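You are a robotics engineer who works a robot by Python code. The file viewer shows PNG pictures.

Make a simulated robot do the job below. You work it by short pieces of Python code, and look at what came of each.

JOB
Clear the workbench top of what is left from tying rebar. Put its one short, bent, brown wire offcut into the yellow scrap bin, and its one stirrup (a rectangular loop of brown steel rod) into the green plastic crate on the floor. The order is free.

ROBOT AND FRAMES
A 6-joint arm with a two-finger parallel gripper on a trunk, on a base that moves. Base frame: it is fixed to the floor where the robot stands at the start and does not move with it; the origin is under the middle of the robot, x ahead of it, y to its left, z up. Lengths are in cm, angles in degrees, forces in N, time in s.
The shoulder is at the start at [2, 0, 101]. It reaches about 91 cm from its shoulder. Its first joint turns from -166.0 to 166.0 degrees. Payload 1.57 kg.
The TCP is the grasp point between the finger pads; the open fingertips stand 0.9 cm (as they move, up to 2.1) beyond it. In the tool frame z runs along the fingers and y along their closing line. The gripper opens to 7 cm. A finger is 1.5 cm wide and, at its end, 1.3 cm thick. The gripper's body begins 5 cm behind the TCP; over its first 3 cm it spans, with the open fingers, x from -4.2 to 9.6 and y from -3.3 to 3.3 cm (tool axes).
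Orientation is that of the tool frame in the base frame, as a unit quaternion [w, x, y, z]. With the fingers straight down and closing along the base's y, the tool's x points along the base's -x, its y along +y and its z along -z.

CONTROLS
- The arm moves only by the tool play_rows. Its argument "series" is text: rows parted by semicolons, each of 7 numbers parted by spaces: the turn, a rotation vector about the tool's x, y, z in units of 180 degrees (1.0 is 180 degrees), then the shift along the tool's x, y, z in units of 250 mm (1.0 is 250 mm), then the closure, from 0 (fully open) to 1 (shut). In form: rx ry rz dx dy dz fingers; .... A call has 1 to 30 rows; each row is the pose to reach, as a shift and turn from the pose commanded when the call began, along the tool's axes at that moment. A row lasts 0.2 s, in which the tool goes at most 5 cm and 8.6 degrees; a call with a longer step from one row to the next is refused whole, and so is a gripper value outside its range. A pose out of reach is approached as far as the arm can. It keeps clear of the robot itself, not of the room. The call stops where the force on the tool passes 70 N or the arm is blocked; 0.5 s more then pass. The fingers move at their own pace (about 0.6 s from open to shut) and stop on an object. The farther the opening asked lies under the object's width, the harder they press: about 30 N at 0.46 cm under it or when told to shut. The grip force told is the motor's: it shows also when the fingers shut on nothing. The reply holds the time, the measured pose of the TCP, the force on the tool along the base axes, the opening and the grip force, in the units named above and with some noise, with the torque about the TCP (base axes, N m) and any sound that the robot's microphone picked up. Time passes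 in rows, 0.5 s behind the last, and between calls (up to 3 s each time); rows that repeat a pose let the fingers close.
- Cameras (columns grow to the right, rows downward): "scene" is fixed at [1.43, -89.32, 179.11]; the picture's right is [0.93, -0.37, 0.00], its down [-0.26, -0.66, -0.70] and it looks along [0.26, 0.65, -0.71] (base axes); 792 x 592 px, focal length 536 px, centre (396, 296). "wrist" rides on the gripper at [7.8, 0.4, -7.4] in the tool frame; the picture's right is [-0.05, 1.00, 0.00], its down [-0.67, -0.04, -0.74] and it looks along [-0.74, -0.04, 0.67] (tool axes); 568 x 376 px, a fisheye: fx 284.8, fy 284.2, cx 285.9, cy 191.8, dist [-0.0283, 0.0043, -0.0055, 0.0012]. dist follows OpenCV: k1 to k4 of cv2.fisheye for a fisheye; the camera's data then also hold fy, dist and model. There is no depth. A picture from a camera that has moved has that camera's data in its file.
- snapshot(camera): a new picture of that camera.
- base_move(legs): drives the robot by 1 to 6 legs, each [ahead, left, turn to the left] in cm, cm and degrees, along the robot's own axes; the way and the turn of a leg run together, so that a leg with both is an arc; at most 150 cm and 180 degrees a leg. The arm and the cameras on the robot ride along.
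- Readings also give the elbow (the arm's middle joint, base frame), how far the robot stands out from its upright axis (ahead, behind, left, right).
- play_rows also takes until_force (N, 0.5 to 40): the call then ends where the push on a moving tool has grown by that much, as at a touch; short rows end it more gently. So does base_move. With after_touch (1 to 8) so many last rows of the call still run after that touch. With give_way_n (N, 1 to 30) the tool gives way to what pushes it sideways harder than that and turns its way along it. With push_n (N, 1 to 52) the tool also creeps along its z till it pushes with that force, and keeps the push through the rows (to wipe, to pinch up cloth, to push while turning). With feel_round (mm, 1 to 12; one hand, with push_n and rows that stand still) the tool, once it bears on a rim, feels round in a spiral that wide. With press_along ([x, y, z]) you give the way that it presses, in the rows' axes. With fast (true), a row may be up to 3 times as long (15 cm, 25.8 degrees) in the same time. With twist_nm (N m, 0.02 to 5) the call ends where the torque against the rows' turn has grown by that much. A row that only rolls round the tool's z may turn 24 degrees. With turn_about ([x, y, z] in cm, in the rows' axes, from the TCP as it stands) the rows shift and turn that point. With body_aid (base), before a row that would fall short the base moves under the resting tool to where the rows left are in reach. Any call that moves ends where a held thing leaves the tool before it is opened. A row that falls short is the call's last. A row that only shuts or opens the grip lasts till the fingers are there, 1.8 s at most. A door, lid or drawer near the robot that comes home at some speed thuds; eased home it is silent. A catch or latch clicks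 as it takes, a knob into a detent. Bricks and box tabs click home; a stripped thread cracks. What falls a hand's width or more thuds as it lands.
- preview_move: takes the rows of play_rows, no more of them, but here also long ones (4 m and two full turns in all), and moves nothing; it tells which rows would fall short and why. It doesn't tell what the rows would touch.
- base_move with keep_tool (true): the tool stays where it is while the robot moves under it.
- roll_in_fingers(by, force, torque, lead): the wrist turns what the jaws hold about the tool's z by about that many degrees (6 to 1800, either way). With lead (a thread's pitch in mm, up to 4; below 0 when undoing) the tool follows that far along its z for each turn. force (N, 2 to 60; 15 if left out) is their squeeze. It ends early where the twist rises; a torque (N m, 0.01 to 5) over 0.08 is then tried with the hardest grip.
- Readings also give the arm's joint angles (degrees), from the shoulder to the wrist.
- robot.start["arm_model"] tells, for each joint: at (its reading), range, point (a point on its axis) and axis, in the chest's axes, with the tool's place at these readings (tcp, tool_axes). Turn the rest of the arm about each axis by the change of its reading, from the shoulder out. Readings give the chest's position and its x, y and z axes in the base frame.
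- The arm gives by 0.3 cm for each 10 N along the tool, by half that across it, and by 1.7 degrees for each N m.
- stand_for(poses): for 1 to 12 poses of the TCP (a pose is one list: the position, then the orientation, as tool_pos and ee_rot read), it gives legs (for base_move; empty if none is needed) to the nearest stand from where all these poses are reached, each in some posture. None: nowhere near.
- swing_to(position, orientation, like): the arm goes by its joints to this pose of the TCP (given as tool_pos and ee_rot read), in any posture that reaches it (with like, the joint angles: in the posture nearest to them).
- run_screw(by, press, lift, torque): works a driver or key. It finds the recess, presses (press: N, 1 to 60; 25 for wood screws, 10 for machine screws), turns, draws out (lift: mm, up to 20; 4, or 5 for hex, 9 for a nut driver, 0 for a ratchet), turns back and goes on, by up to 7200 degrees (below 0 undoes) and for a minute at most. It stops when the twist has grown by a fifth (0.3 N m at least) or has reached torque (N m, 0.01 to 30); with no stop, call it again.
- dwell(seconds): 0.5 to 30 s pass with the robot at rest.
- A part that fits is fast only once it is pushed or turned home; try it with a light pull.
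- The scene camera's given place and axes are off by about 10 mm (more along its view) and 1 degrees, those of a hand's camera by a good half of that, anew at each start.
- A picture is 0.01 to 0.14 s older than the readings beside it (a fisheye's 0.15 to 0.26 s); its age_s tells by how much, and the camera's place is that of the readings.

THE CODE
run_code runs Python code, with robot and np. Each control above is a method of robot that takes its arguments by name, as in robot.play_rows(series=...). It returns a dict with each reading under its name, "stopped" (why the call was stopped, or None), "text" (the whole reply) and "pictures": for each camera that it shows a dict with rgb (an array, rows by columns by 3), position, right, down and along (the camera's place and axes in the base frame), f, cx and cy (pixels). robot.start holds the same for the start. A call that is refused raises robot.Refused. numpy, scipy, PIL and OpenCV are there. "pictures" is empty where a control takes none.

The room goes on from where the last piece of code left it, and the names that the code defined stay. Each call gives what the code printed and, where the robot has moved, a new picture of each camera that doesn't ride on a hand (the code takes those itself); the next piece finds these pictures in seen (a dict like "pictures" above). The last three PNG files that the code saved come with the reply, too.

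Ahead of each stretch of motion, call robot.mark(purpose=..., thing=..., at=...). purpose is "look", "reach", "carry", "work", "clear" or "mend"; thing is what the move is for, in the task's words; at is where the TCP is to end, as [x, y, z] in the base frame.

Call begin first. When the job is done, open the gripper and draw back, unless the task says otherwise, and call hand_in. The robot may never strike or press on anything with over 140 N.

Request:
begin()

```text
The code runs in /workdir/runs/start0.
clock: 0.0
tool_pos: [26.41, 30.4, 122.55]
ee_rot: [0.0, 0.0, 1.0, -0.001]
wrist_force: [0.8, 0.2, -0.2]
moment: [0.03, 0.0, 0.01]
gripper_width: 6.96
gripper_force: 0.0
joint angles: [-51.1, -1.1, 0.0, 89.9, 0.0, 91.2, 51.1]
elbow: [3.87, 2.34, 137.23]
robot x, y, heading: [-0.01, 0.02, -0.3]
stands out: [32.7, 32.6, 35.9, 28.5]
chest position: [0.17, 0.09, 100.85]
chest axes: [[1.0, 0.0, -0.0006], [0.0, 1.0, -0.0016], [0.0006, 0.0016, 1.0]]
at 0 s; pictures: scene
```

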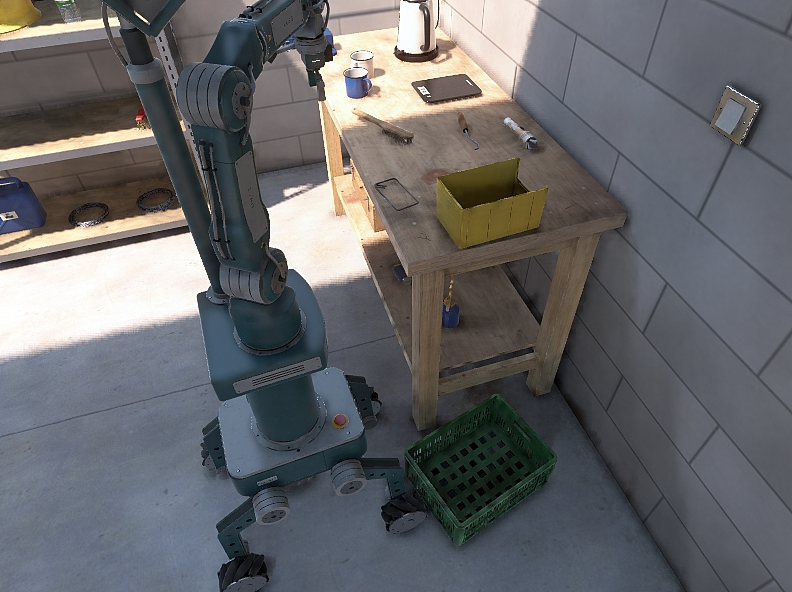

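```python
from PIL import Image
import cv2, json
s=robot.start
print({k:v for k,v in s.items() if k not in ('pictures',)})
p=s['pictures']['scene']
print({k:v for k,v in p.items() if k!='rgb'})
im=Image.fromarray(p['rgb'])
im.crop((320,100,640,300)).resize((1600,1000),Image.BICUBIC).save('a.png')
r=robot.snapshot(camera='wrist')
w=r['pictures']['wrist']
print({k:v for k,v in w.items() if k!='rgb'})
Image.fromarray(w['rgb']).resize((1136,752),Image.BICUBIC).save('w.png')
im.resize((1584,1184),Image.BICUBIC).save('b.png')
```

```text
{'stopped': None, 'text': 'clock: 0.0\ntool_pos: [26.41, 30.4, 122.55]\nee_rot: [0.0, 0.0, 1.0, -0.001]\nwrist_force: [0.8, 0.2, -0.2]\nmoment: [0.03, 0.0, 0.01]\ngripper_width: 6.96\ngripper_force: 0.0\njoint angles: [-51.1, -1.1, 0.0, 89.9, 0.0, 91.2, 51.1]\nelbow: [3.87, 2.34, 137.23]\nrobot x, y, heading: [-0.01, 0.02, -0.3]\nstands out: [32.7, 32.6, 35.9, 28.5]\nchest position: [0.17, 0.09, 100.85]\nchest axes: [[1.0, 0.0, -0.0006], [0.0, 1.0, -0.0016], [0.0006, 0.0016, 1.0]]', 'clock': 0.0, 'tool_pos': [26.41, 30.4, 122.55], 'ee_rot': [0.0, 0.0, 1.0, -0.001], 'wrist_force': [0.8, 0.2, -0.2], 'moment': [0.03, 0.0, 0.01], 'gripper_width': 6.96, 'gripper_force': 0.0, 'joint angles': [-51.1, -1.1, 0.0, 89.9, 0.0, 91.2, 51.1], 'elbow': [3.87, 2.34, 137.23], 'robot x, y, heading': [-0.01, 0.02, -0.3], 'stands out': [32.7, 32.6, 35.9, 28.5], 'chest position': [0.17, 0.09, 100.85], 'chest axes': [[1.0, 0.0, -0.0006], [0.0, 1.0, -0.0016], [0.0006, 0.0016, 1.0]], 'arm_model': {'at': [-51.09, -1.14, 0.0, 89.92, 0.01, 91.19, 51.08], 'range': [[-164.0, 164.0], [-84.0, 118.0], [0.0, 0.0], [2.0, 147.0], [-164.0, 164.0], [-115.0, 115.0], [-172.0, 172.0]], 'point': [[1.95, -0.13, -16.64], [1.94, -0.16, 0.11], [1.8, -0.34, 10.98], [3.86, 2.18, 36.4], [11.0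, 11.02, 40.46], [26.27, 29.95, 41.02], [26.28, 29.97, 34.02]], 'axis': [[0.0006, 0.0016, -1.0], [-0.7782, 0.628, 0.0005], [0.0, 0.0, 0.0], [-0.7782, 0.628, 0.0005], [0.6279, 0.778, 0.0228], [-0.7782, 0.628, 0.0008], [0.0007, 0.0021, -1.0]], 'slides': [False, False, False, False, False, False, False], 'tcp': [26.29, 29.99, 21.91], 'tool_axes': [[-1.0, -0.0003, -0.0007], [-0.0003, 1.0, 0.0021], [0.0007, 0.0021, -1.0]]}}
{'position': array([  1.43, -89.32, 179.11]), 'right': array([ 0.9306, -0.3661,  0.    ]), 'down': array([-0.2611, -0.6637, -0.701 ]), 'along': array([ 0.2566,  0.6523, -0.7132]), 'f': 536.4, 'cx': 396.0, 'cy': 296.0, 'age_s': 0.081}
{'position': array([ 18.53,  30.67, 129.96]), 'right': array([ 0.0525,  0.9986, -0.002 ]), 'down': array([ 0.6666, -0.0336,  0.7447]), 'along': array([ 0.7436, -0.0403, -0.6675]), 'f': 284.8, 'cx': 285.9, 'cy': 191.8, 'fy': 284.2, 'dist': array([-0.0283,  0.0043, -0.0055,  0.0012]), 'model': 'fisheye', 'age_s': 0.184}
at 0 s; pictures: a.png, w.png, b.png
```

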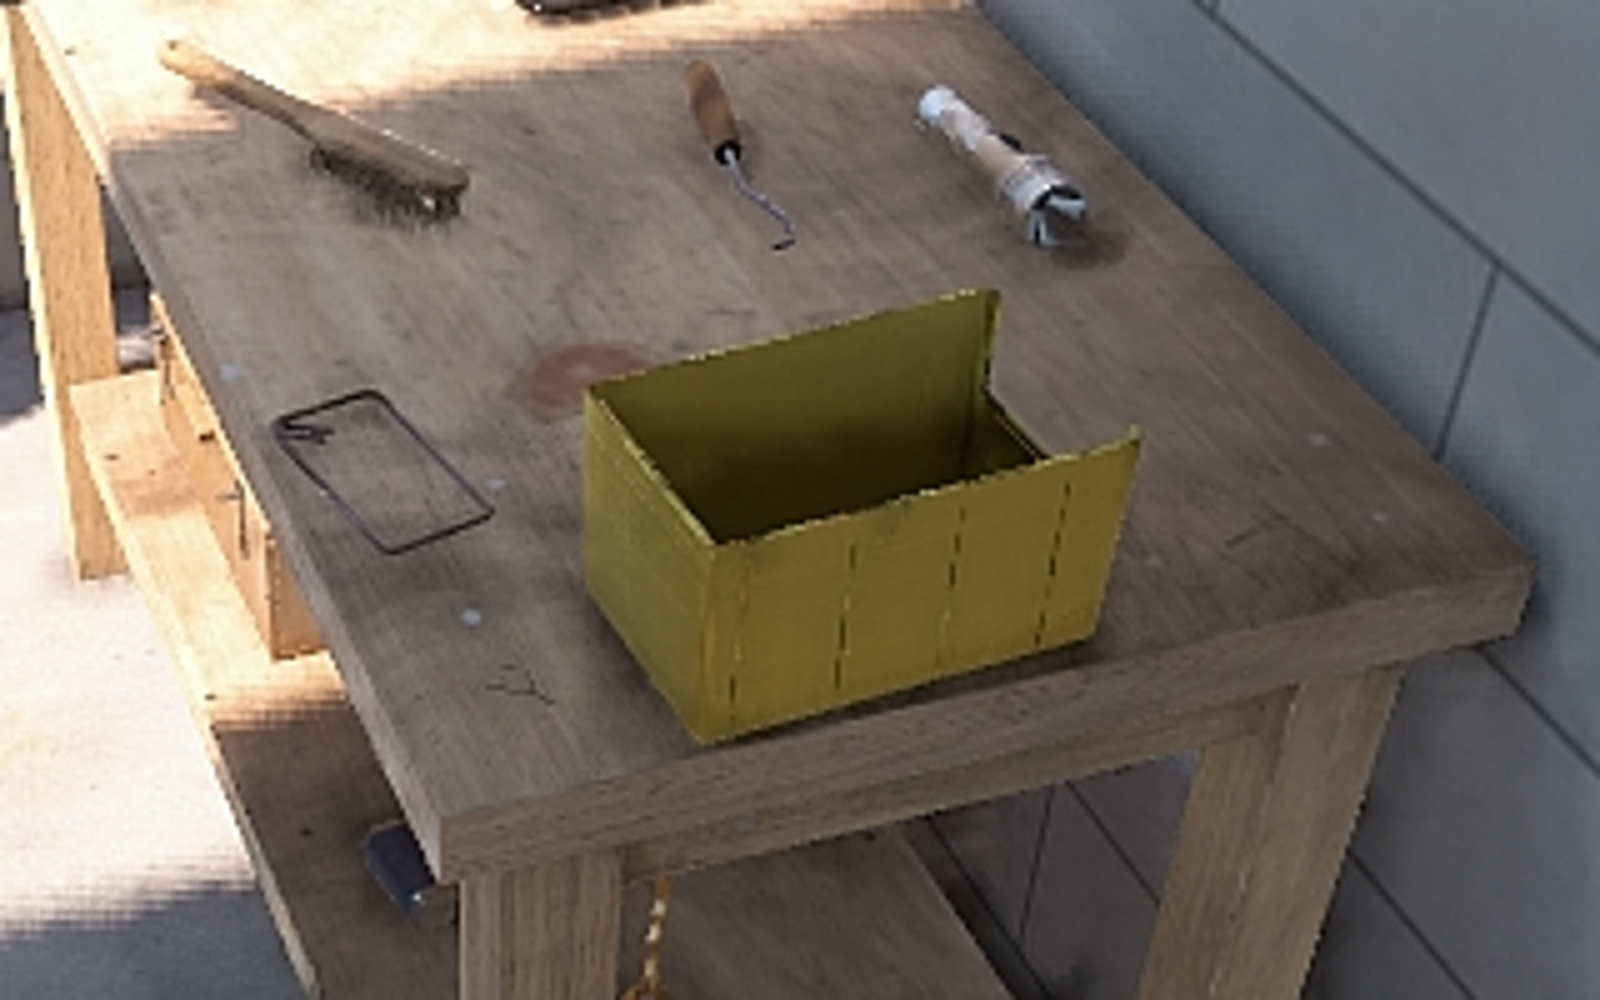

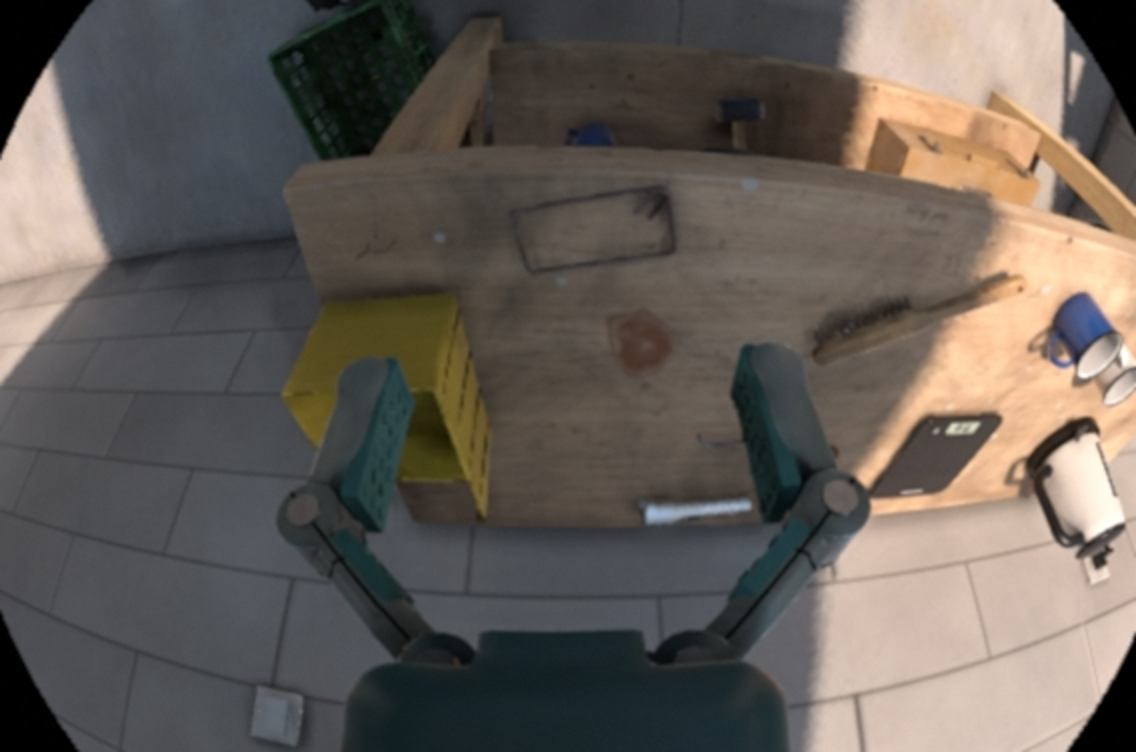

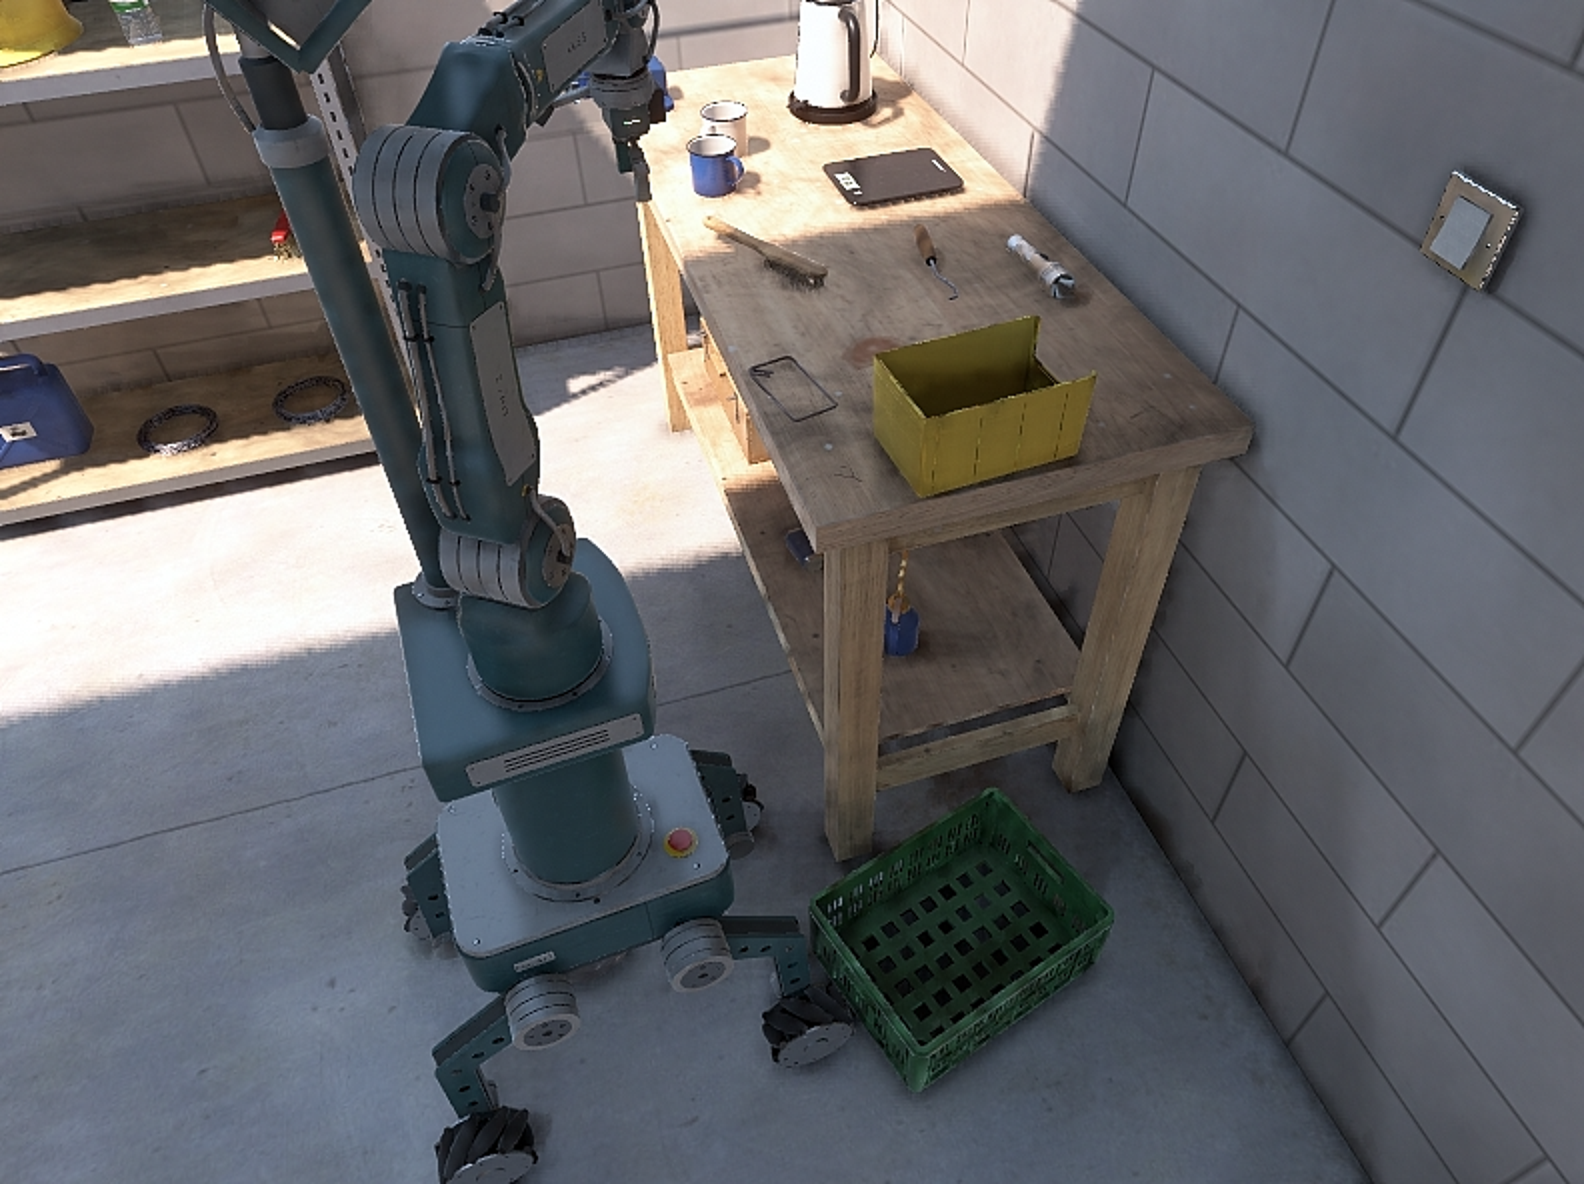

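```python
from scipy.spatial.transform import Rotation as Rot
def ray(c,u,v):
    if c.get('model')=='fisheye':
        K=np.array([[c['f'],0,c['cx']],[0,c['fy'],c['cy']],[0,0,1]])
        xy=cv2.fisheye.undistortPoints(np.array([[[u,v]]],float),K,np.array(c['dist'],float))[0,0]
    else:
        xy=np.array([(u-c['cx'])/c['f'],(v-c['cy'])/c['f']])
    d=xy[0]*np.array(c['right'])+xy[1]*np.array(c['down'])+np.array(c['along'])
    return np.array(c['position'],float),d/np.linalg.norm(d)
def onz(c,u,v,z):
    o,d=ray(c,u,v); return o+d*(z-o[2])/d[2]
def tri(*obs):
    A=np.zeros((3,3));b=np.zeros(3);rs=[]
    for c,u,v in obs:
        o,d=ray(c,u,v);M=np.eye(3)-np.outer(d,d);A+=M;b+=M@o;rs.append((M,o))
    P=np.linalg.solve(A,b)
    return P,[round(float(np.linalg.norm(M@(P-o))),2) for M,o in rs]
def proj(c,P):
    q=np.array(P,float)-np.array(c['position']);x,y,z=q@c['right'],q@c['down'],q@c['along']
    if c.get('model')=='fisheye':
        r=np.hypot(x,y);t=np.arctan2(r,z);k=c['dist'];td=t*(1+k[0]*t**2+k[1]*t**4+k[2]*t**6+k[3]*t**8)
        return np.array([c['cx']+c['f']*td*x/r,c['cy']+c['fy']*td*y/r])
    return np.array([c['cx']+c['f']*x/z,c['cy']+c['f']*y/z])
def crop(c,box,k,name,gain=1.0):
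    a=np.clip(c['rgb'].astype(float)*gain,0,255).astype(np.uint8)
    Image.fromarray(a).crop(box).resize(((box[2]-box[0])*k,(box[3]-box[1])*k),Image.BICUBIC).save(name)
S0=p;W0=w
np.set_printoptions(precision=2,suppress=True)
sa=lambda x,y:(320+x/5-.5,100+y/5-.5)
wa=lambda x,y:(x/2-.5,y/2-.5)
pairs={'corner top':(sa(443,822),wa(284,190)),'st1':(sa(390,553),wa(513,211)),'st2':(sa(494,512),wa(531,271)),'st3':(sa(375,391),wa(675,250)),'st4':(sa(275,420),wa(666,187)),
'spot':(sa(470,616),wa(439,238)),'spot2':(sa(496,485),wa(562,282)),'wire end':(sa(553,704),wa(357,256)),'bin bl':(sa(703,743),wa(325,303)),'bin top near':(sa(712,547),wa(285,395)),'bin top far':(sa(588,387),wa(441,391)),'bin back':(sa(997,290),wa(483,518)),'stain':(sa(582,372),wa(648,342))}
for k,(a,b) in pairs.items(): print(k,*tri((S0,*a),(W0,*b)))
crop(S0,(400,220,450,255),24,'a.png',1.5)
crop(W0,(160,105,230,145),16,'w.png',1.5)
crop(S0,(540,180,630,230),14,'b.png',1.7)
```

```text
corner top [39.81  3.24 87.62] [1.46, 1.46]
st1 [45.   24.2  88.09] [1.81, 1.81]
st2 [51.78 25.18 88.15] [1.93, 1.93]
st3 [49.69 38.51 88.55] [1.99, 1.99]
st4 [42.71 37.15 89.29] [1.98, 1.98]
spot [47.04 17.18 88.19] [1.7, 1.7]
spot2 [53.28 27.99 87.87] [1.77, 1.77]
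wire end [48.16  8.66 88.19] [1.73, 1.73]
bin bl [54.01  2.95 87.93] [1.93, 1.93]
bin top near [ 53.73   2.91 100.55] [1.58, 1.58]
bin top far [ 54.15  18.01 100.27] [1.56, 1.56]
bin back [ 78.19  17.44 100.04] [2.27, 2.27]
stain [62.67 36.79 87.41] [2.17, 2.17]
at 0 s; pictures: a.png, w.png, b.png
```

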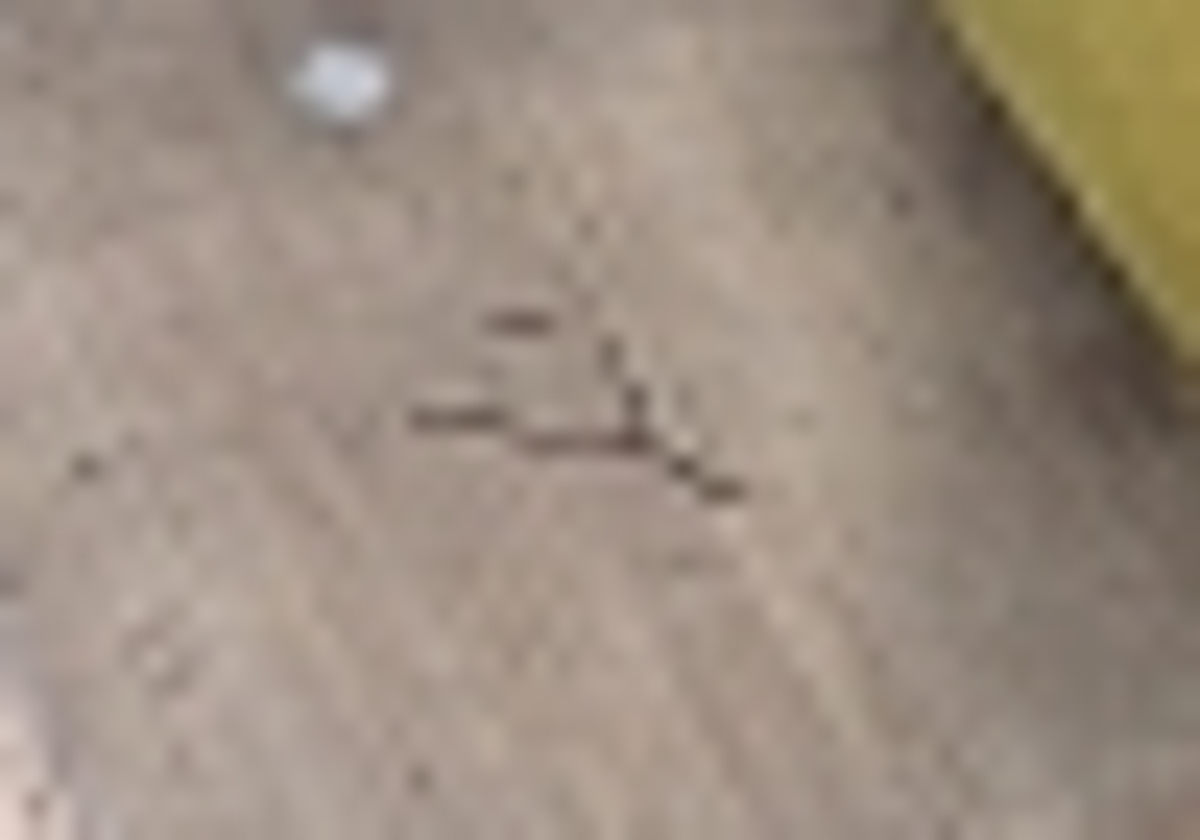

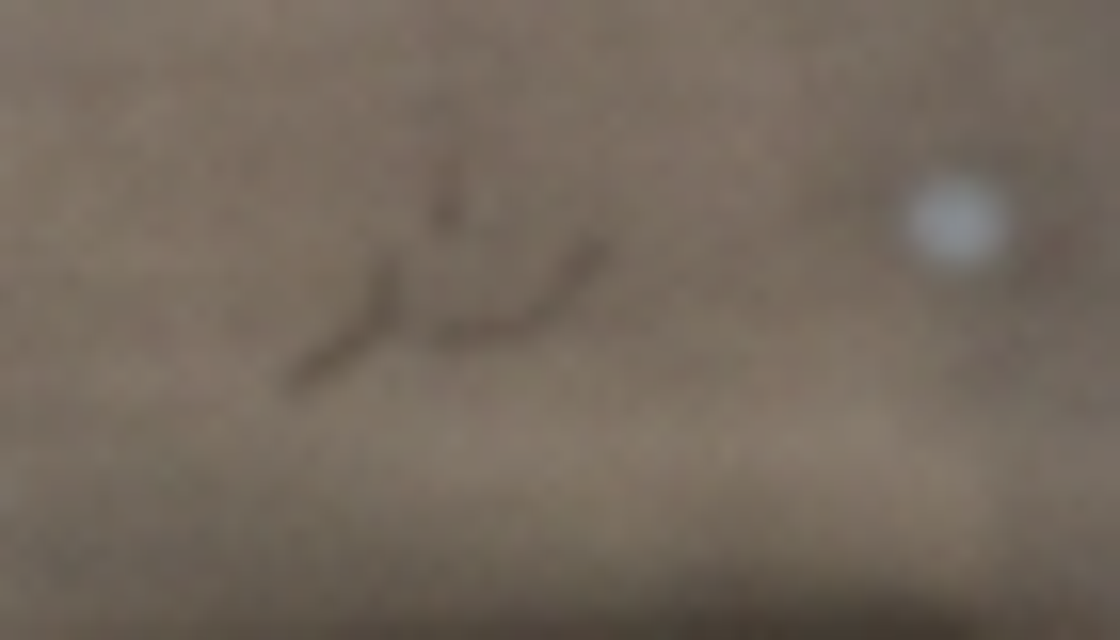

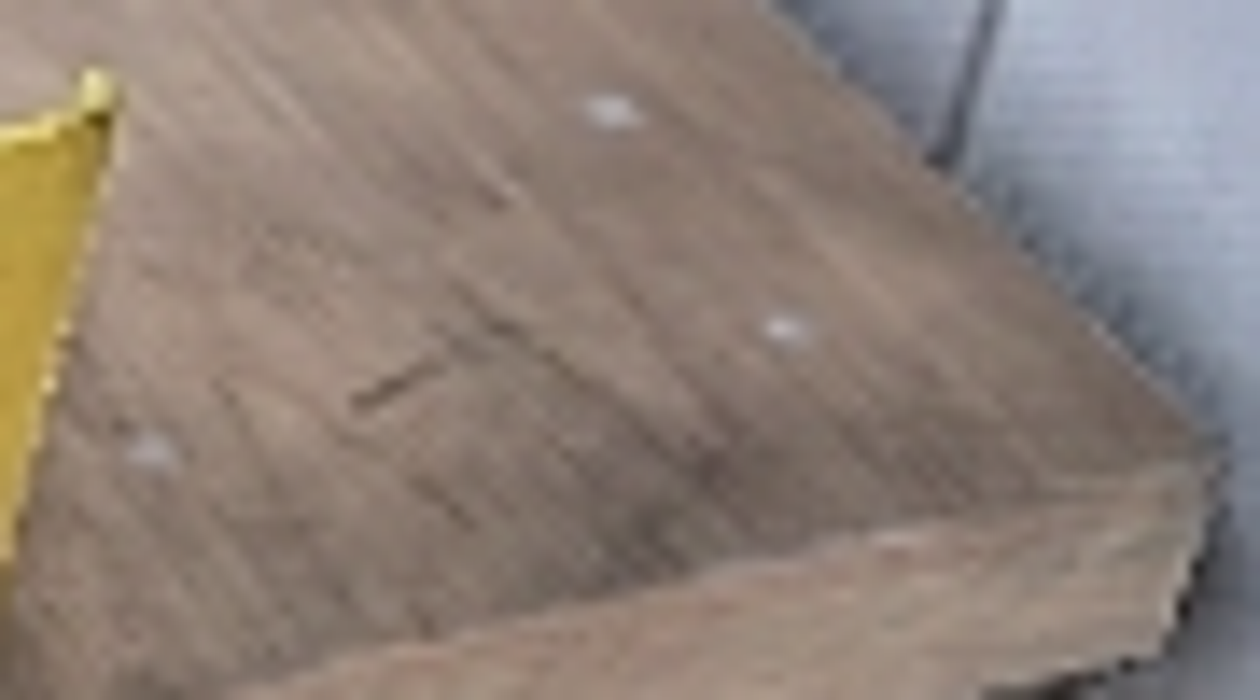

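```python
def avg(cam,n=6):
    ims=[robot.snapshot(camera=cam)['pictures'][cam] for _ in range(n)]
    c=dict(ims[-1]);c['rgb']=np.mean([i['rgb'].astype(float) for i in ims],0)
    for k in('position','right','down','along'): c[k]=np.mean([i[k] for i in ims],0)
    return c
def projN(c,P):
    q=P-np.array(c['position']);x,y,z=q@c['right'],q@c['down'],q@c['along']
    if c.get('model')=='fisheye':
        r=np.hypot(x,y)+1e-9;t=np.arctan2(r,z);k=c['dist'];td=t*(1+k[0]*t**2+k[1]*t**4+k[2]*t**6+k[3]*t**8)
        return c['cx']+c['f']*td*x/r,c['cy']+c['fy']*td*y/r
    return c['cx']+c['f']*x/z,c['cy']+c['f']*y/z
def ortho(c,x0,x1,y0,y1,z,k,name=None,gain=1.5,step=1):
    # picture: right = +x, up = +y
    xs=x0+(np.arange(int((x1-x0)*k))+.5)/k;ys=y1-(np.arange(int((y1-y0)*k))+.5)/k
    X,Y=np.meshgrid(xs,ys);u,v=projN(c,np.stack([X,Y,np.full_like(X,z)],-1))
    a=cv2.remap(c['rgb'].astype(np.float32),u.astype(np.float32),v.astype(np.float32),cv2.INTER_CUBIC)
    a=np.clip(a*gain,0,255).astype(np.uint8).copy()
    for x in range(int(np.ceil(x0)),int(x1)+1):
        if x%step==0: cv2.line(a,(int((x-x0)*k),0),(int((x-x0)*k),8),(0,255,255),1);cv2.putText(a,str(x),(int((x-x0)*k)-8,22),0,.4,(0,255,255))
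    for y in range(int(np.ceil(y0)),int(y1)+1):
        if y%step==0: cv2.line(a,(0,int((y1-y)*k)),(8,int((y1-y)*k)),(0,255,255),1);cv2.putText(a,str(y),(10,int((y1-y)*k)+4),0,.4,(0,255,255))
    if name: Image.fromarray(a).save(name)
    return a
S0=avg('scene');W0=avg('wrist')
Image.fromarray(np.hstack([ortho(S0,35,65,0,45,88,22,step=5),ortho(W0,35,65,0,45,88,22,step=5)])).save('a.png')
crop(S0,(370,370,590,570),6,'b.png',1.7)
sb=lambda x,y:(x/2-.5,y/2-.5)
for z in (12,15,18):
    print(z,[onz(S0,*sb(*q),z) for q in [(810,903),(993,789),(1113,912),(919,1055)]])
print('crate bottom',onz(S0,*sb(918,1094),0),onz(S0,*sb(1096,960),0))
print('leg',[onz(S0,*sb(*q),0) for q in [(838,861),(872,853),(1071,793),(1103,783),(671,432)]])
```

```text
12 [array([37.18, -6.34, 12.  ]), array([77.39,  2.61, 12.  ]), array([ 84.21, -26.63,  12.  ]), array([ 43.16, -36.07,  12.  ])]
15 [array([36.54, -7.83, 15.  ]), array([76.02,  0.96, 15.  ]), array([ 82.72, -27.76,  15.  ]), array([ 42.41, -37.02,  15.  ])]
18 [array([35.89, -9.32, 18.  ]), array([74.66, -0.69, 18.  ]), array([ 81.24, -28.88,  18.  ]), array([ 41.66, -37.98,  18.  ])]
crate bottom [ 43.27 -37.73   0.  ] [ 82.27 -28.83   0.  ]
leg [array([47.89,  5.68,  0.  ]), array([54.54,  4.89,  0.  ]), array([96.74,  2.73,  0.  ]), array([103.95,   2.44,   0.  ]), array([ 57.39, 144.45,   0.  ])]
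at 0 s; pictures: a.png, b.png
```

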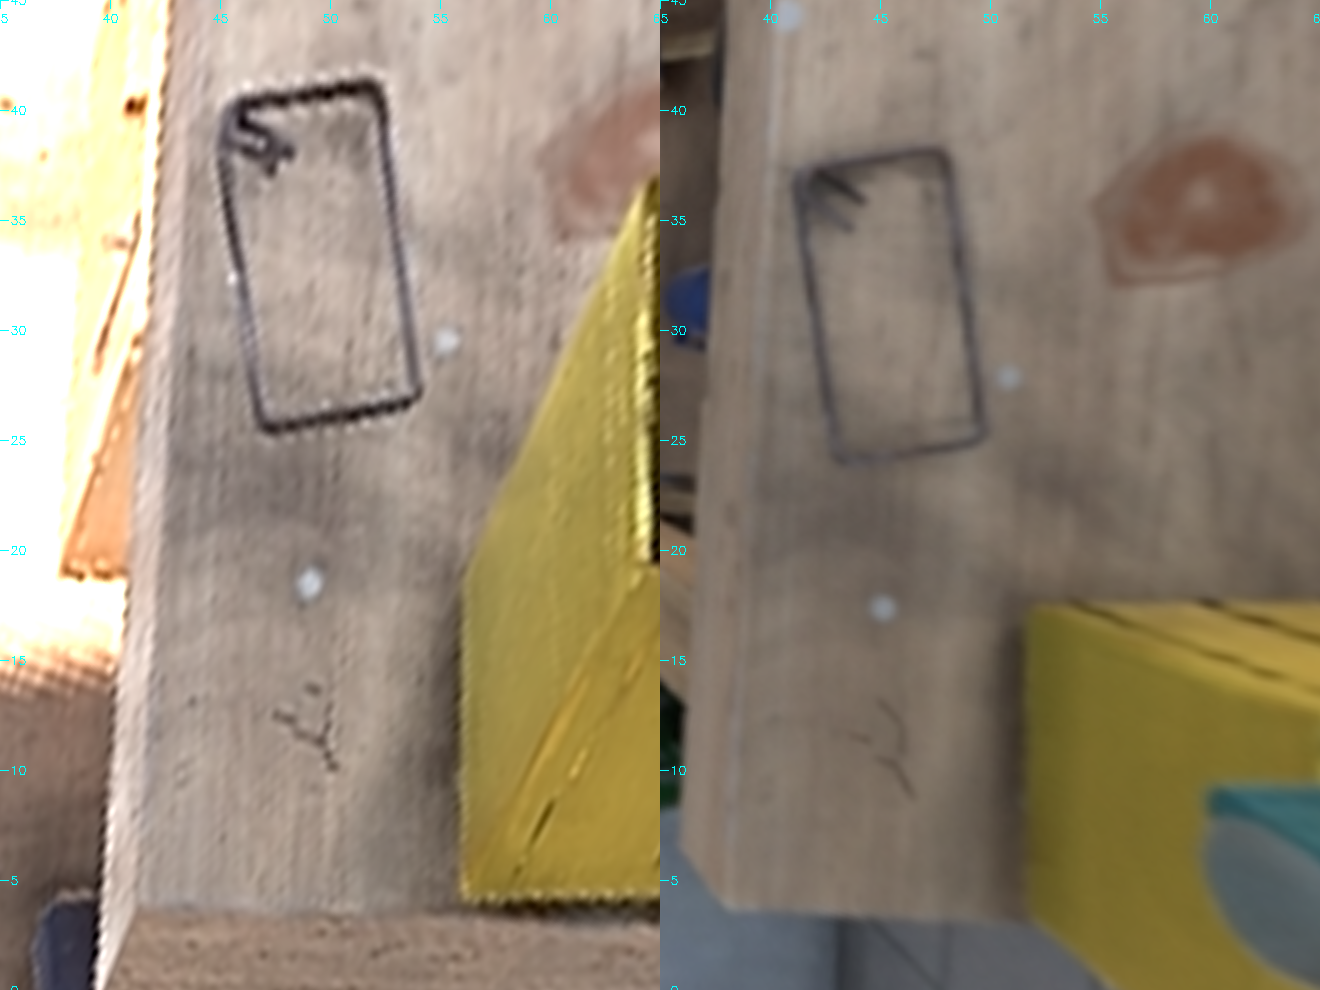

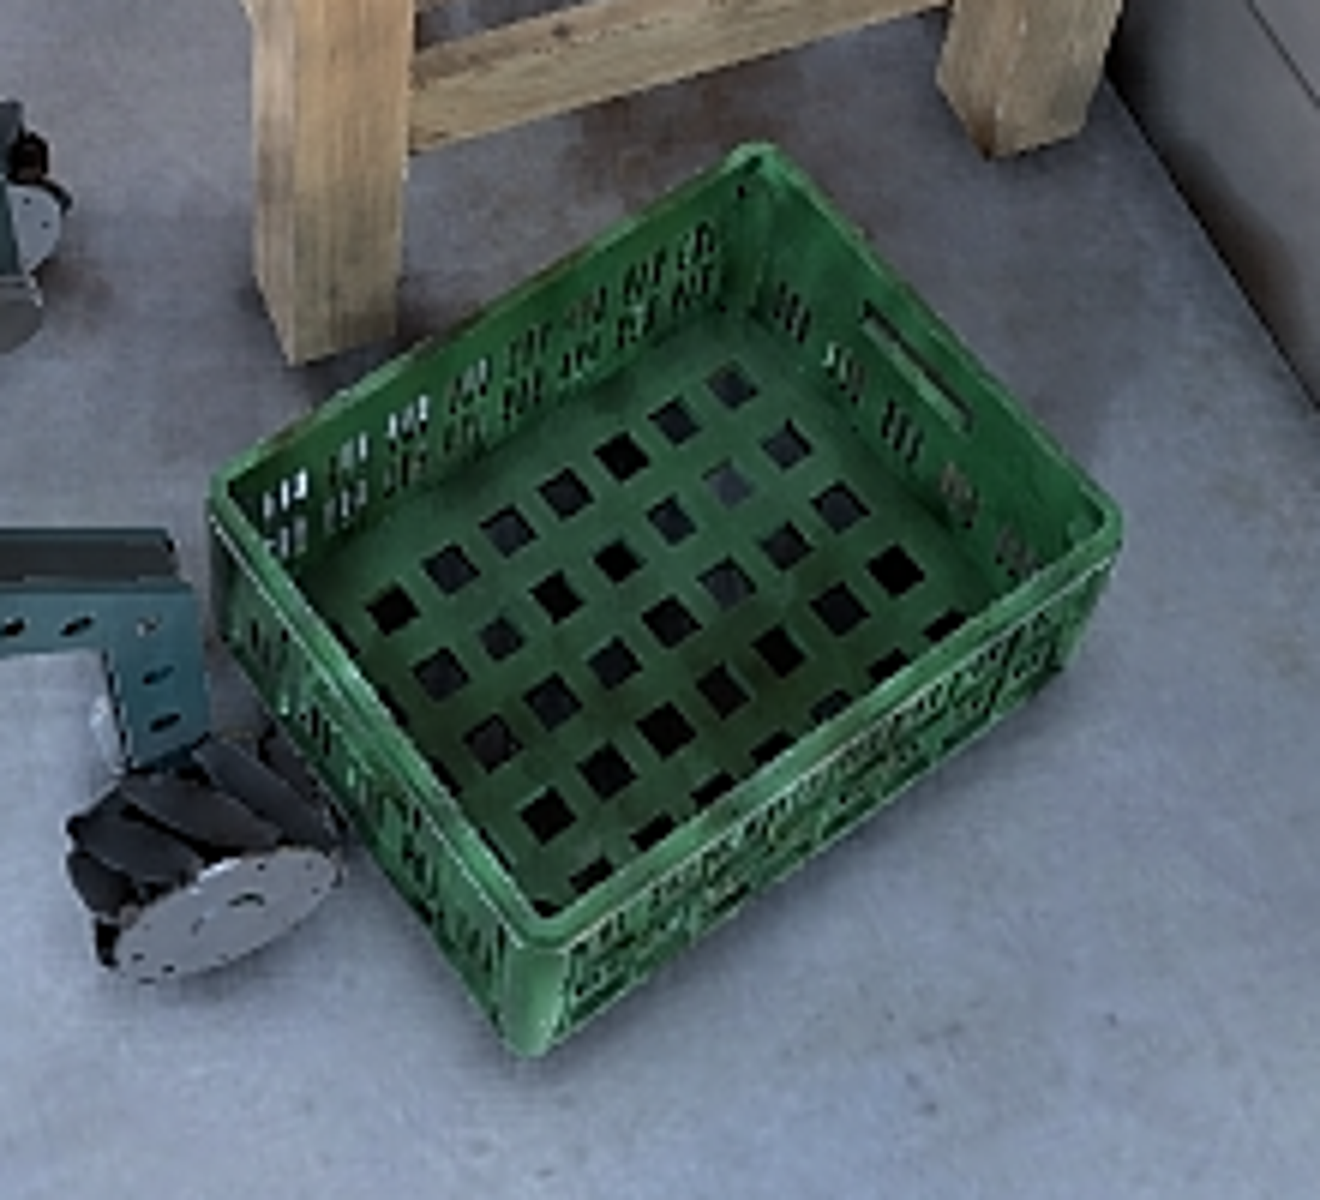

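```python
def q2R(q): return Rot.from_quat([q[1],q[2],q[3],q[0]])
def R2q(R): x,y,z,w_=R.as_quat(); return [w_,x,y,z]
DOWN=q2R([0,0,1,0])
def ori(yaw,tilt=0): # tilt about tool y
    return Rot.from_euler('z',yaw,degrees=True)*DOWN*Rot.from_euler('y',tilt,degrees=True)
cur={'p':np.array(s['tool_pos']),'R':q2R(s['ee_rot']),'g':0.0}
def series(poses):
    out=[]
    for P,R,g in poses:
        rv=(cur['R'].inv()*R).as_rotvec()/np.pi; d=cur['R'].inv().apply(np.array(P)-cur['p'])/25
        out.append(' '.join('%.5f'%v for v in [*rv,*d,g]))
    return '; '.join(out)
def ease(n):
    t=np.arange(1,n+1)/n; return (1-np.cos(np.pi*t))/2
def line(P,R=None,g=None,v=4.0,w=7.0,nmin=2):
    R=cur['R'] if R is None else R; g=cur['g'] if g is None else g
    P=np.array(P,float);rv=(cur['R'].inv()*R).as_rotvec()
    n=max(nmin,int(np.ceil(1.571*max(np.linalg.norm(P-cur['p'])/v,np.degrees(np.linalg.norm(rv))/w))))
    return [(cur['p']+(P-cur['p'])*e,cur['R']*Rot.from_rotvec(rv*e),cur['g']+(g-cur['g'])*e) for e in ease(n)]
def play(poses,**kw):
    global last
    last=robot.play_rows(series=series(poses),**kw)
    if last['stopped'] is None and np.linalg.norm(np.array(last['tool_pos'])-poses[-1][0])<0.6:
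        cur.update(p=np.array(poses[-1][0],float),R=poses[-1][1])
    else:
        cur.update(p=np.array(last['tool_pos']),R=q2R(last['ee_rot']))
    cur['g']=poses[-1][2]
    print(last['text']); return last
T=[43,13.5,103]
ps=line(T,ori(-45),0.45)
print(len(ps),robot.preview_move(series=series(ps))['text'])
robot.mark(purpose='reach',thing='wire offcut',at=T)
play(ps)
W1=avg('wrist')
crop(W1,(0,0,568,376),3,'w.png',1.3)
```

```text
13 every row is in reach
clock: 3.9
tool_pos: [42.91, 13.33, 103.12]
ee_rot: [0.0, 0.384, 0.923, -0.002]
wrist_force: [0.2, 0.0, 0.2]
moment: [0.01, 0.02, 0.01]
gripper_width: 3.78
gripper_force: 0.0
joint angles: [-18.0, 9.5, 0.0, 109.0, 0.0, 61.6, 63.1]
elbow: [11.39, 2.64, 135.95]
joints allow a turn about the tool's z of: [110.0, -230.0]
robot x, y, heading: [-0.01, 0.02, -0.3]
stands out: [48.2, 32.5, 28.5, 28.5]
chest position: [0.21, 0.04, 100.85]
chest axes: [[1.0, 0.0, -0.001], [0.0, 1.0, -0.0011], [0.001, 0.0011, 1.0]]
at 4 s; pictures: scene, w.png
```

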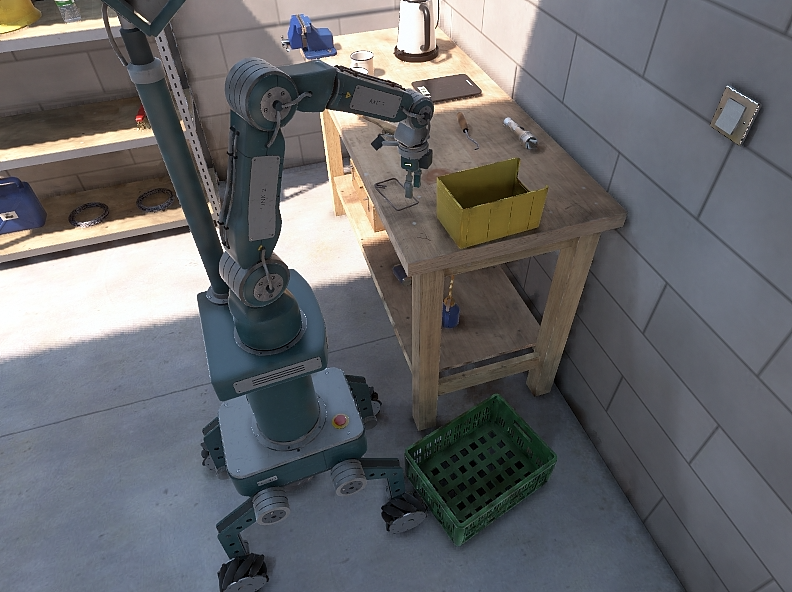

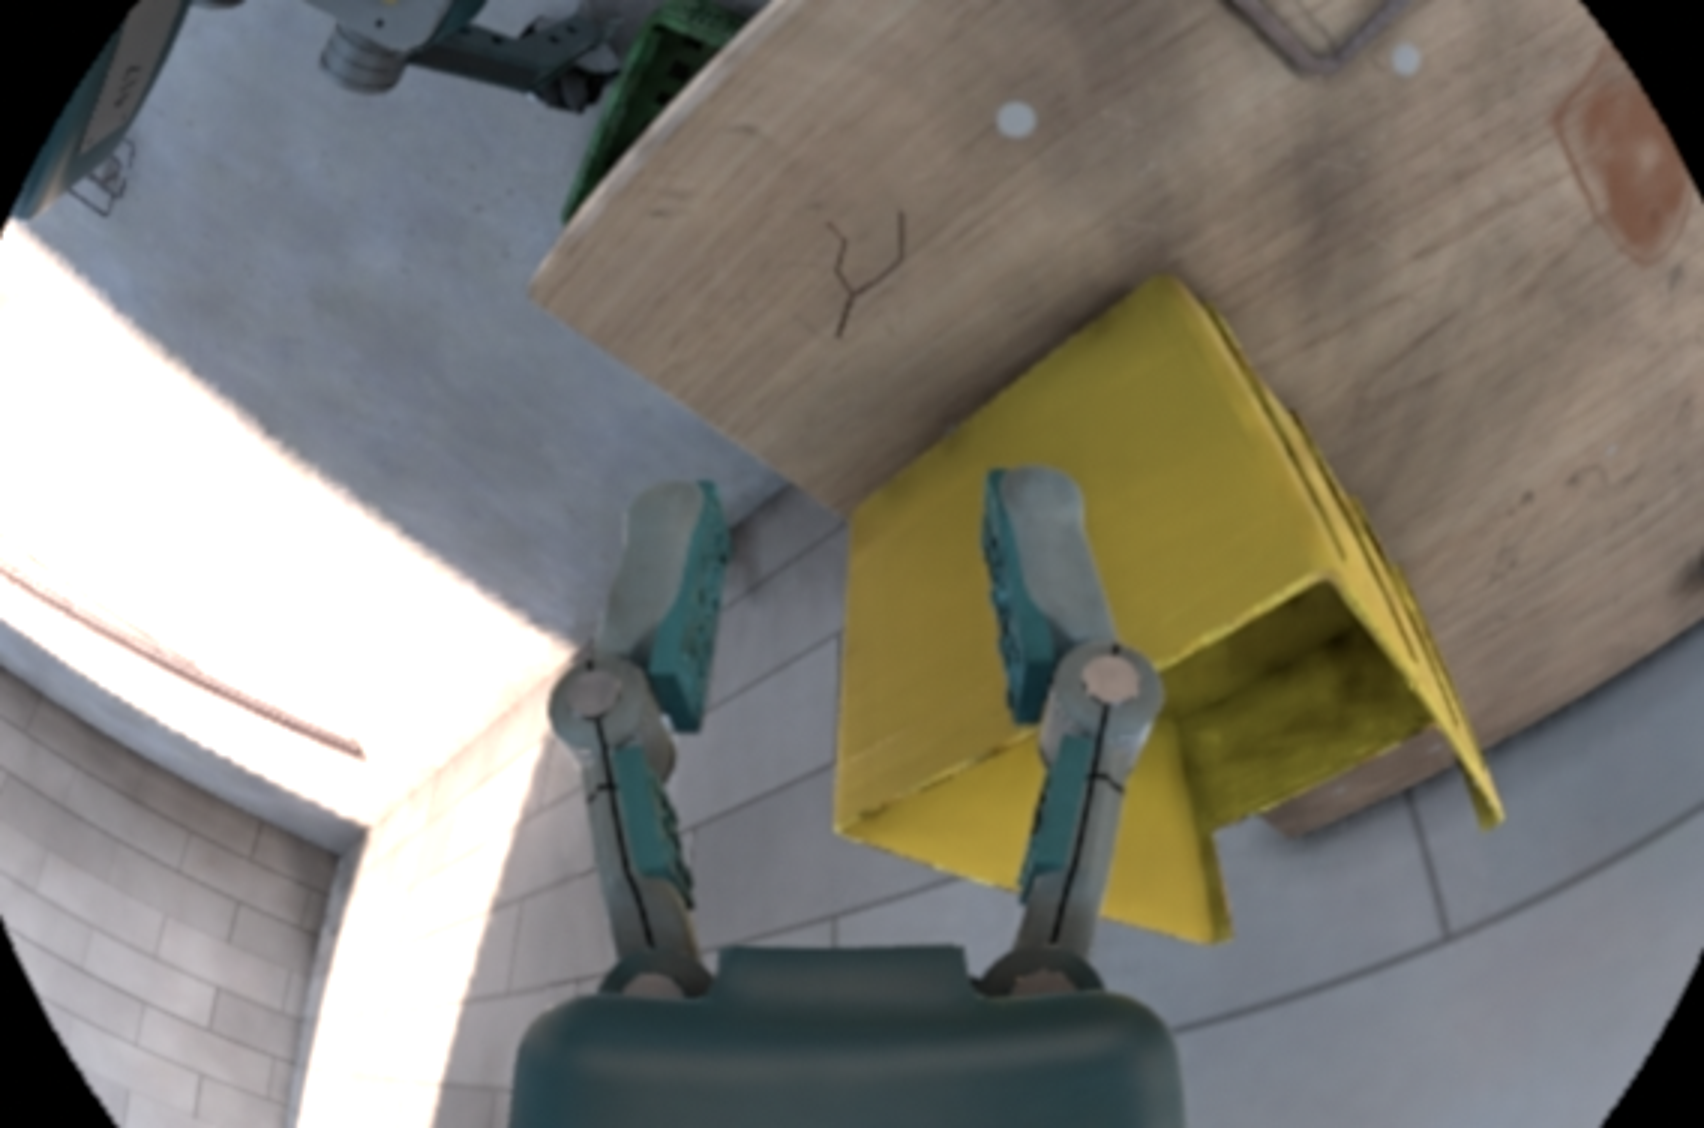

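```python
w3=lambda x,y:(x/3-.5,y/3-.5)
def blob(c,u,v,r=7):
    g=c['rgb'][...,2].astype(float);u0,v0=int(round(u)),int(round(v))
    a=g[v0-r:v0+r+1,u0-r:u0+r+1];bg=np.median(np.r_[a[0],a[-1],a[:,0],a[:,-1]]);m=np.clip(a-bg-.35*(a.max()-bg),0,None)
    Y,X=np.mgrid[-r:r+1,-r:r+1];return (u0+(m*X).sum()/m.sum(),v0+(m*Y).sum()/m.sum())
F={'spot':(blob(W0,*wa(439,238)),blob(W1,*w3(1016,119),10),blob(S0,*sa(470,616),4)),
'spot2':(blob(W0,*wa(562,282),5),blob(W1,*w3(1405,60),8),blob(S0,*sa(496,485),3)),
'corner':(wa(284,190),w3(533,300),sa(443,822)),
'wire end':(wa(357,256),w3(838,338),sa(553,704)),
'leg2 end':((160+603/16-.5,105+242/16-.5),w3(902,211),None),
'st2':(wa(531,271),w3(1320,70),sa(494,512)),
'bin top near':(wa(285,395),w3(836,830),sa(712,547)),
'bin top far':(wa(441,391),w3(1328,572),sa(588,387)),
'bin back':(wa(483,518),w3(1495,826),sa(997,290)),
'bin bot far':(wa(456,295),w3(1168,274),sa(584,590))}
for k,(a,b,c) in F.items():
    P,e=tri((W0,*a),(W1,*b));print(k,P,e,None if c is None else proj(S0,P)-np.array(c))
print(proj(W1,np.array(last['tool_pos'])+[0,0,-1.8])*3+1.5)
S1=avg('scene');crop(S1,(360,110,460,215),10,'a.png',1.5)
print('tcp in scene',(proj(S1,last['tool_pos'])-[360,110]+.5)*10)
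crop(W1,(255,55,325,125),14,'w.png',1.5)
```

```text
spot [45.71 16.95 87.02] [0.11, 0.11] [-9.44  8.93]
spot2 [51.55 27.87 87.26] [0.11, 0.11] [-9.79  8.02]
corner [38.2   3.48 87.8 ] [0.2, 0.2] [-11.14   3.58]
wire end [46.97  8.07 86.94] [0.27, 0.27] [-8.53 10.36]
leg2 end [45.31 12.74 87.33] [0.16, 0.16] None
st2 [50.18 25.05 87.19] [0.07, 0.07] [-10.03   9.06]
bin top near [ 49.87   4.86 101.84] [0.06, 0.06] [-21.81  -0.17]
bin top far [54.87 16.92 97.99] [0.38, 0.38] [ 0.15 14.01]
bin back [ 73.15  17.4  100.57] [0.53, 0.53] [-19.84  10.  ]
bin bot far [53.91 16.79 85.34] [0.03, 0.03] [-4.48 12.51]
[855.25 465.84]
tcp in scene [406.56 819.45]
at 4 s; pictures: a.png, w.png
```

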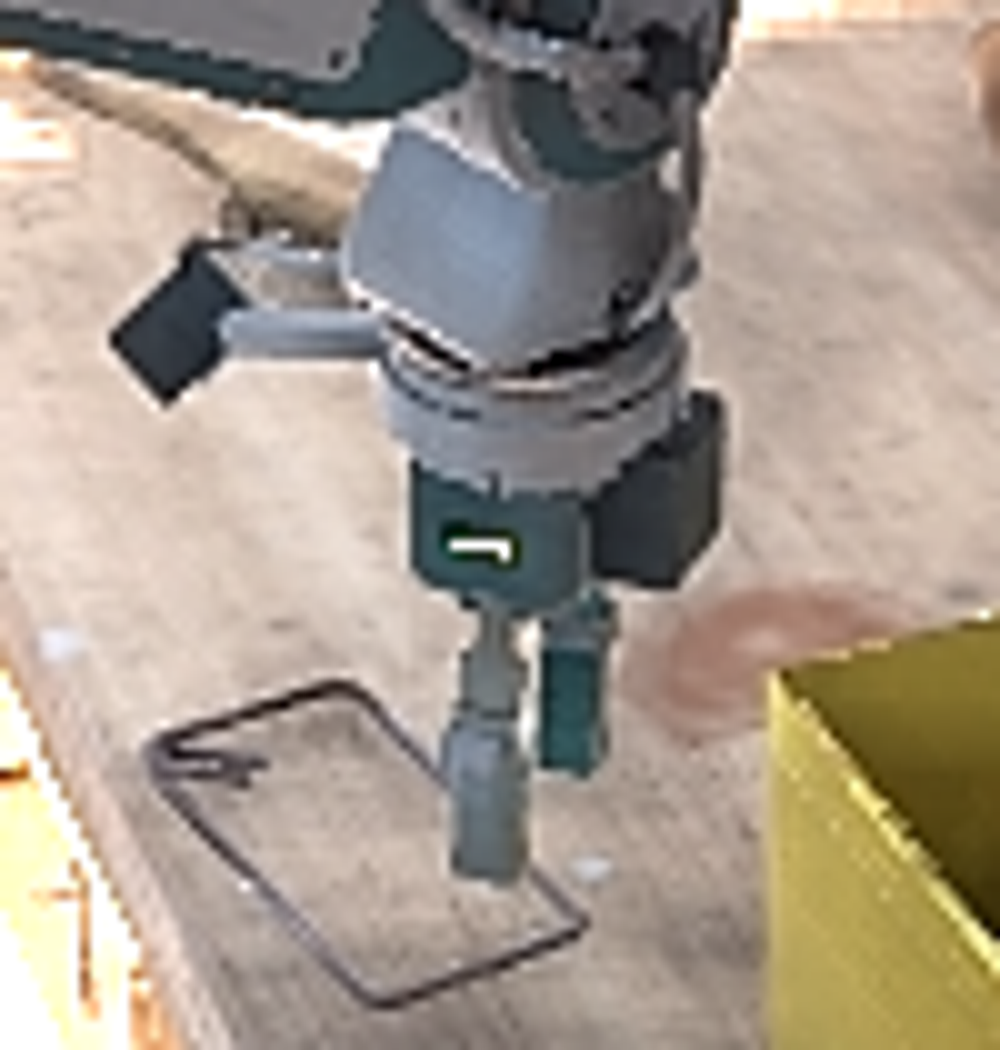

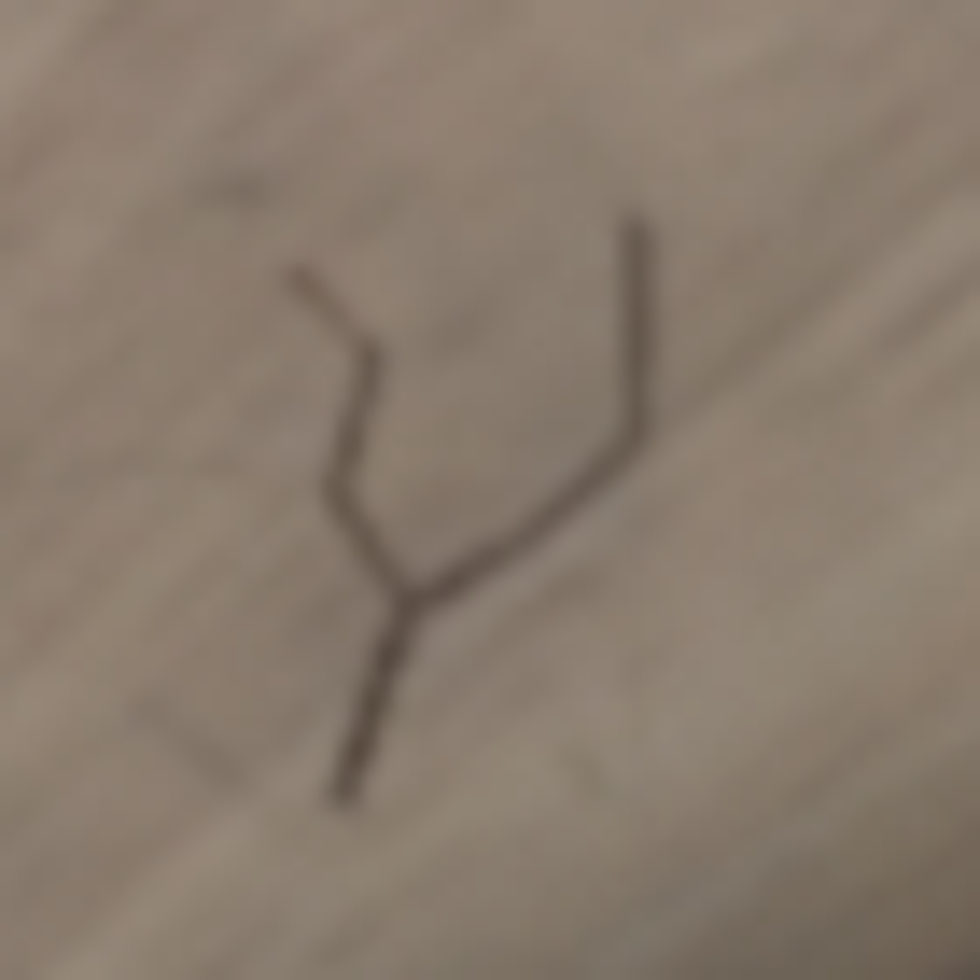

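```python
from scipy.optimize import least_squares
W0['T']=(np.array(s['tool_pos']),q2R(s['ee_rot']));W1['T']=(np.array(last['tool_pos']),q2R(last['ee_rot']))
def corr(c,e):
    M=np.stack([c['right'],c['down'],c['along']],1);M2=M@Rot.from_rotvec(np.radians(e[:3])).as_matrix()
    d=dict(c);d['position']=np.array(c['position'])+M@e[3:6];d['right'],d['down'],d['along']=M2.T;return d
crop(S0,(295,55,345,115),16,'a.png',1.5)
Image.fromarray(np.hstack([ortho(W0,36,64,0,40,87.3,26,step=2),ortho(W1,36,64,0,40,87.3,26,step=2)])).save('b.png')
crop(W1,(190,140,390,260),8,'w.png',1.5)
```

```text
at 4 s; pictures: a.png, b.png, w.png
```

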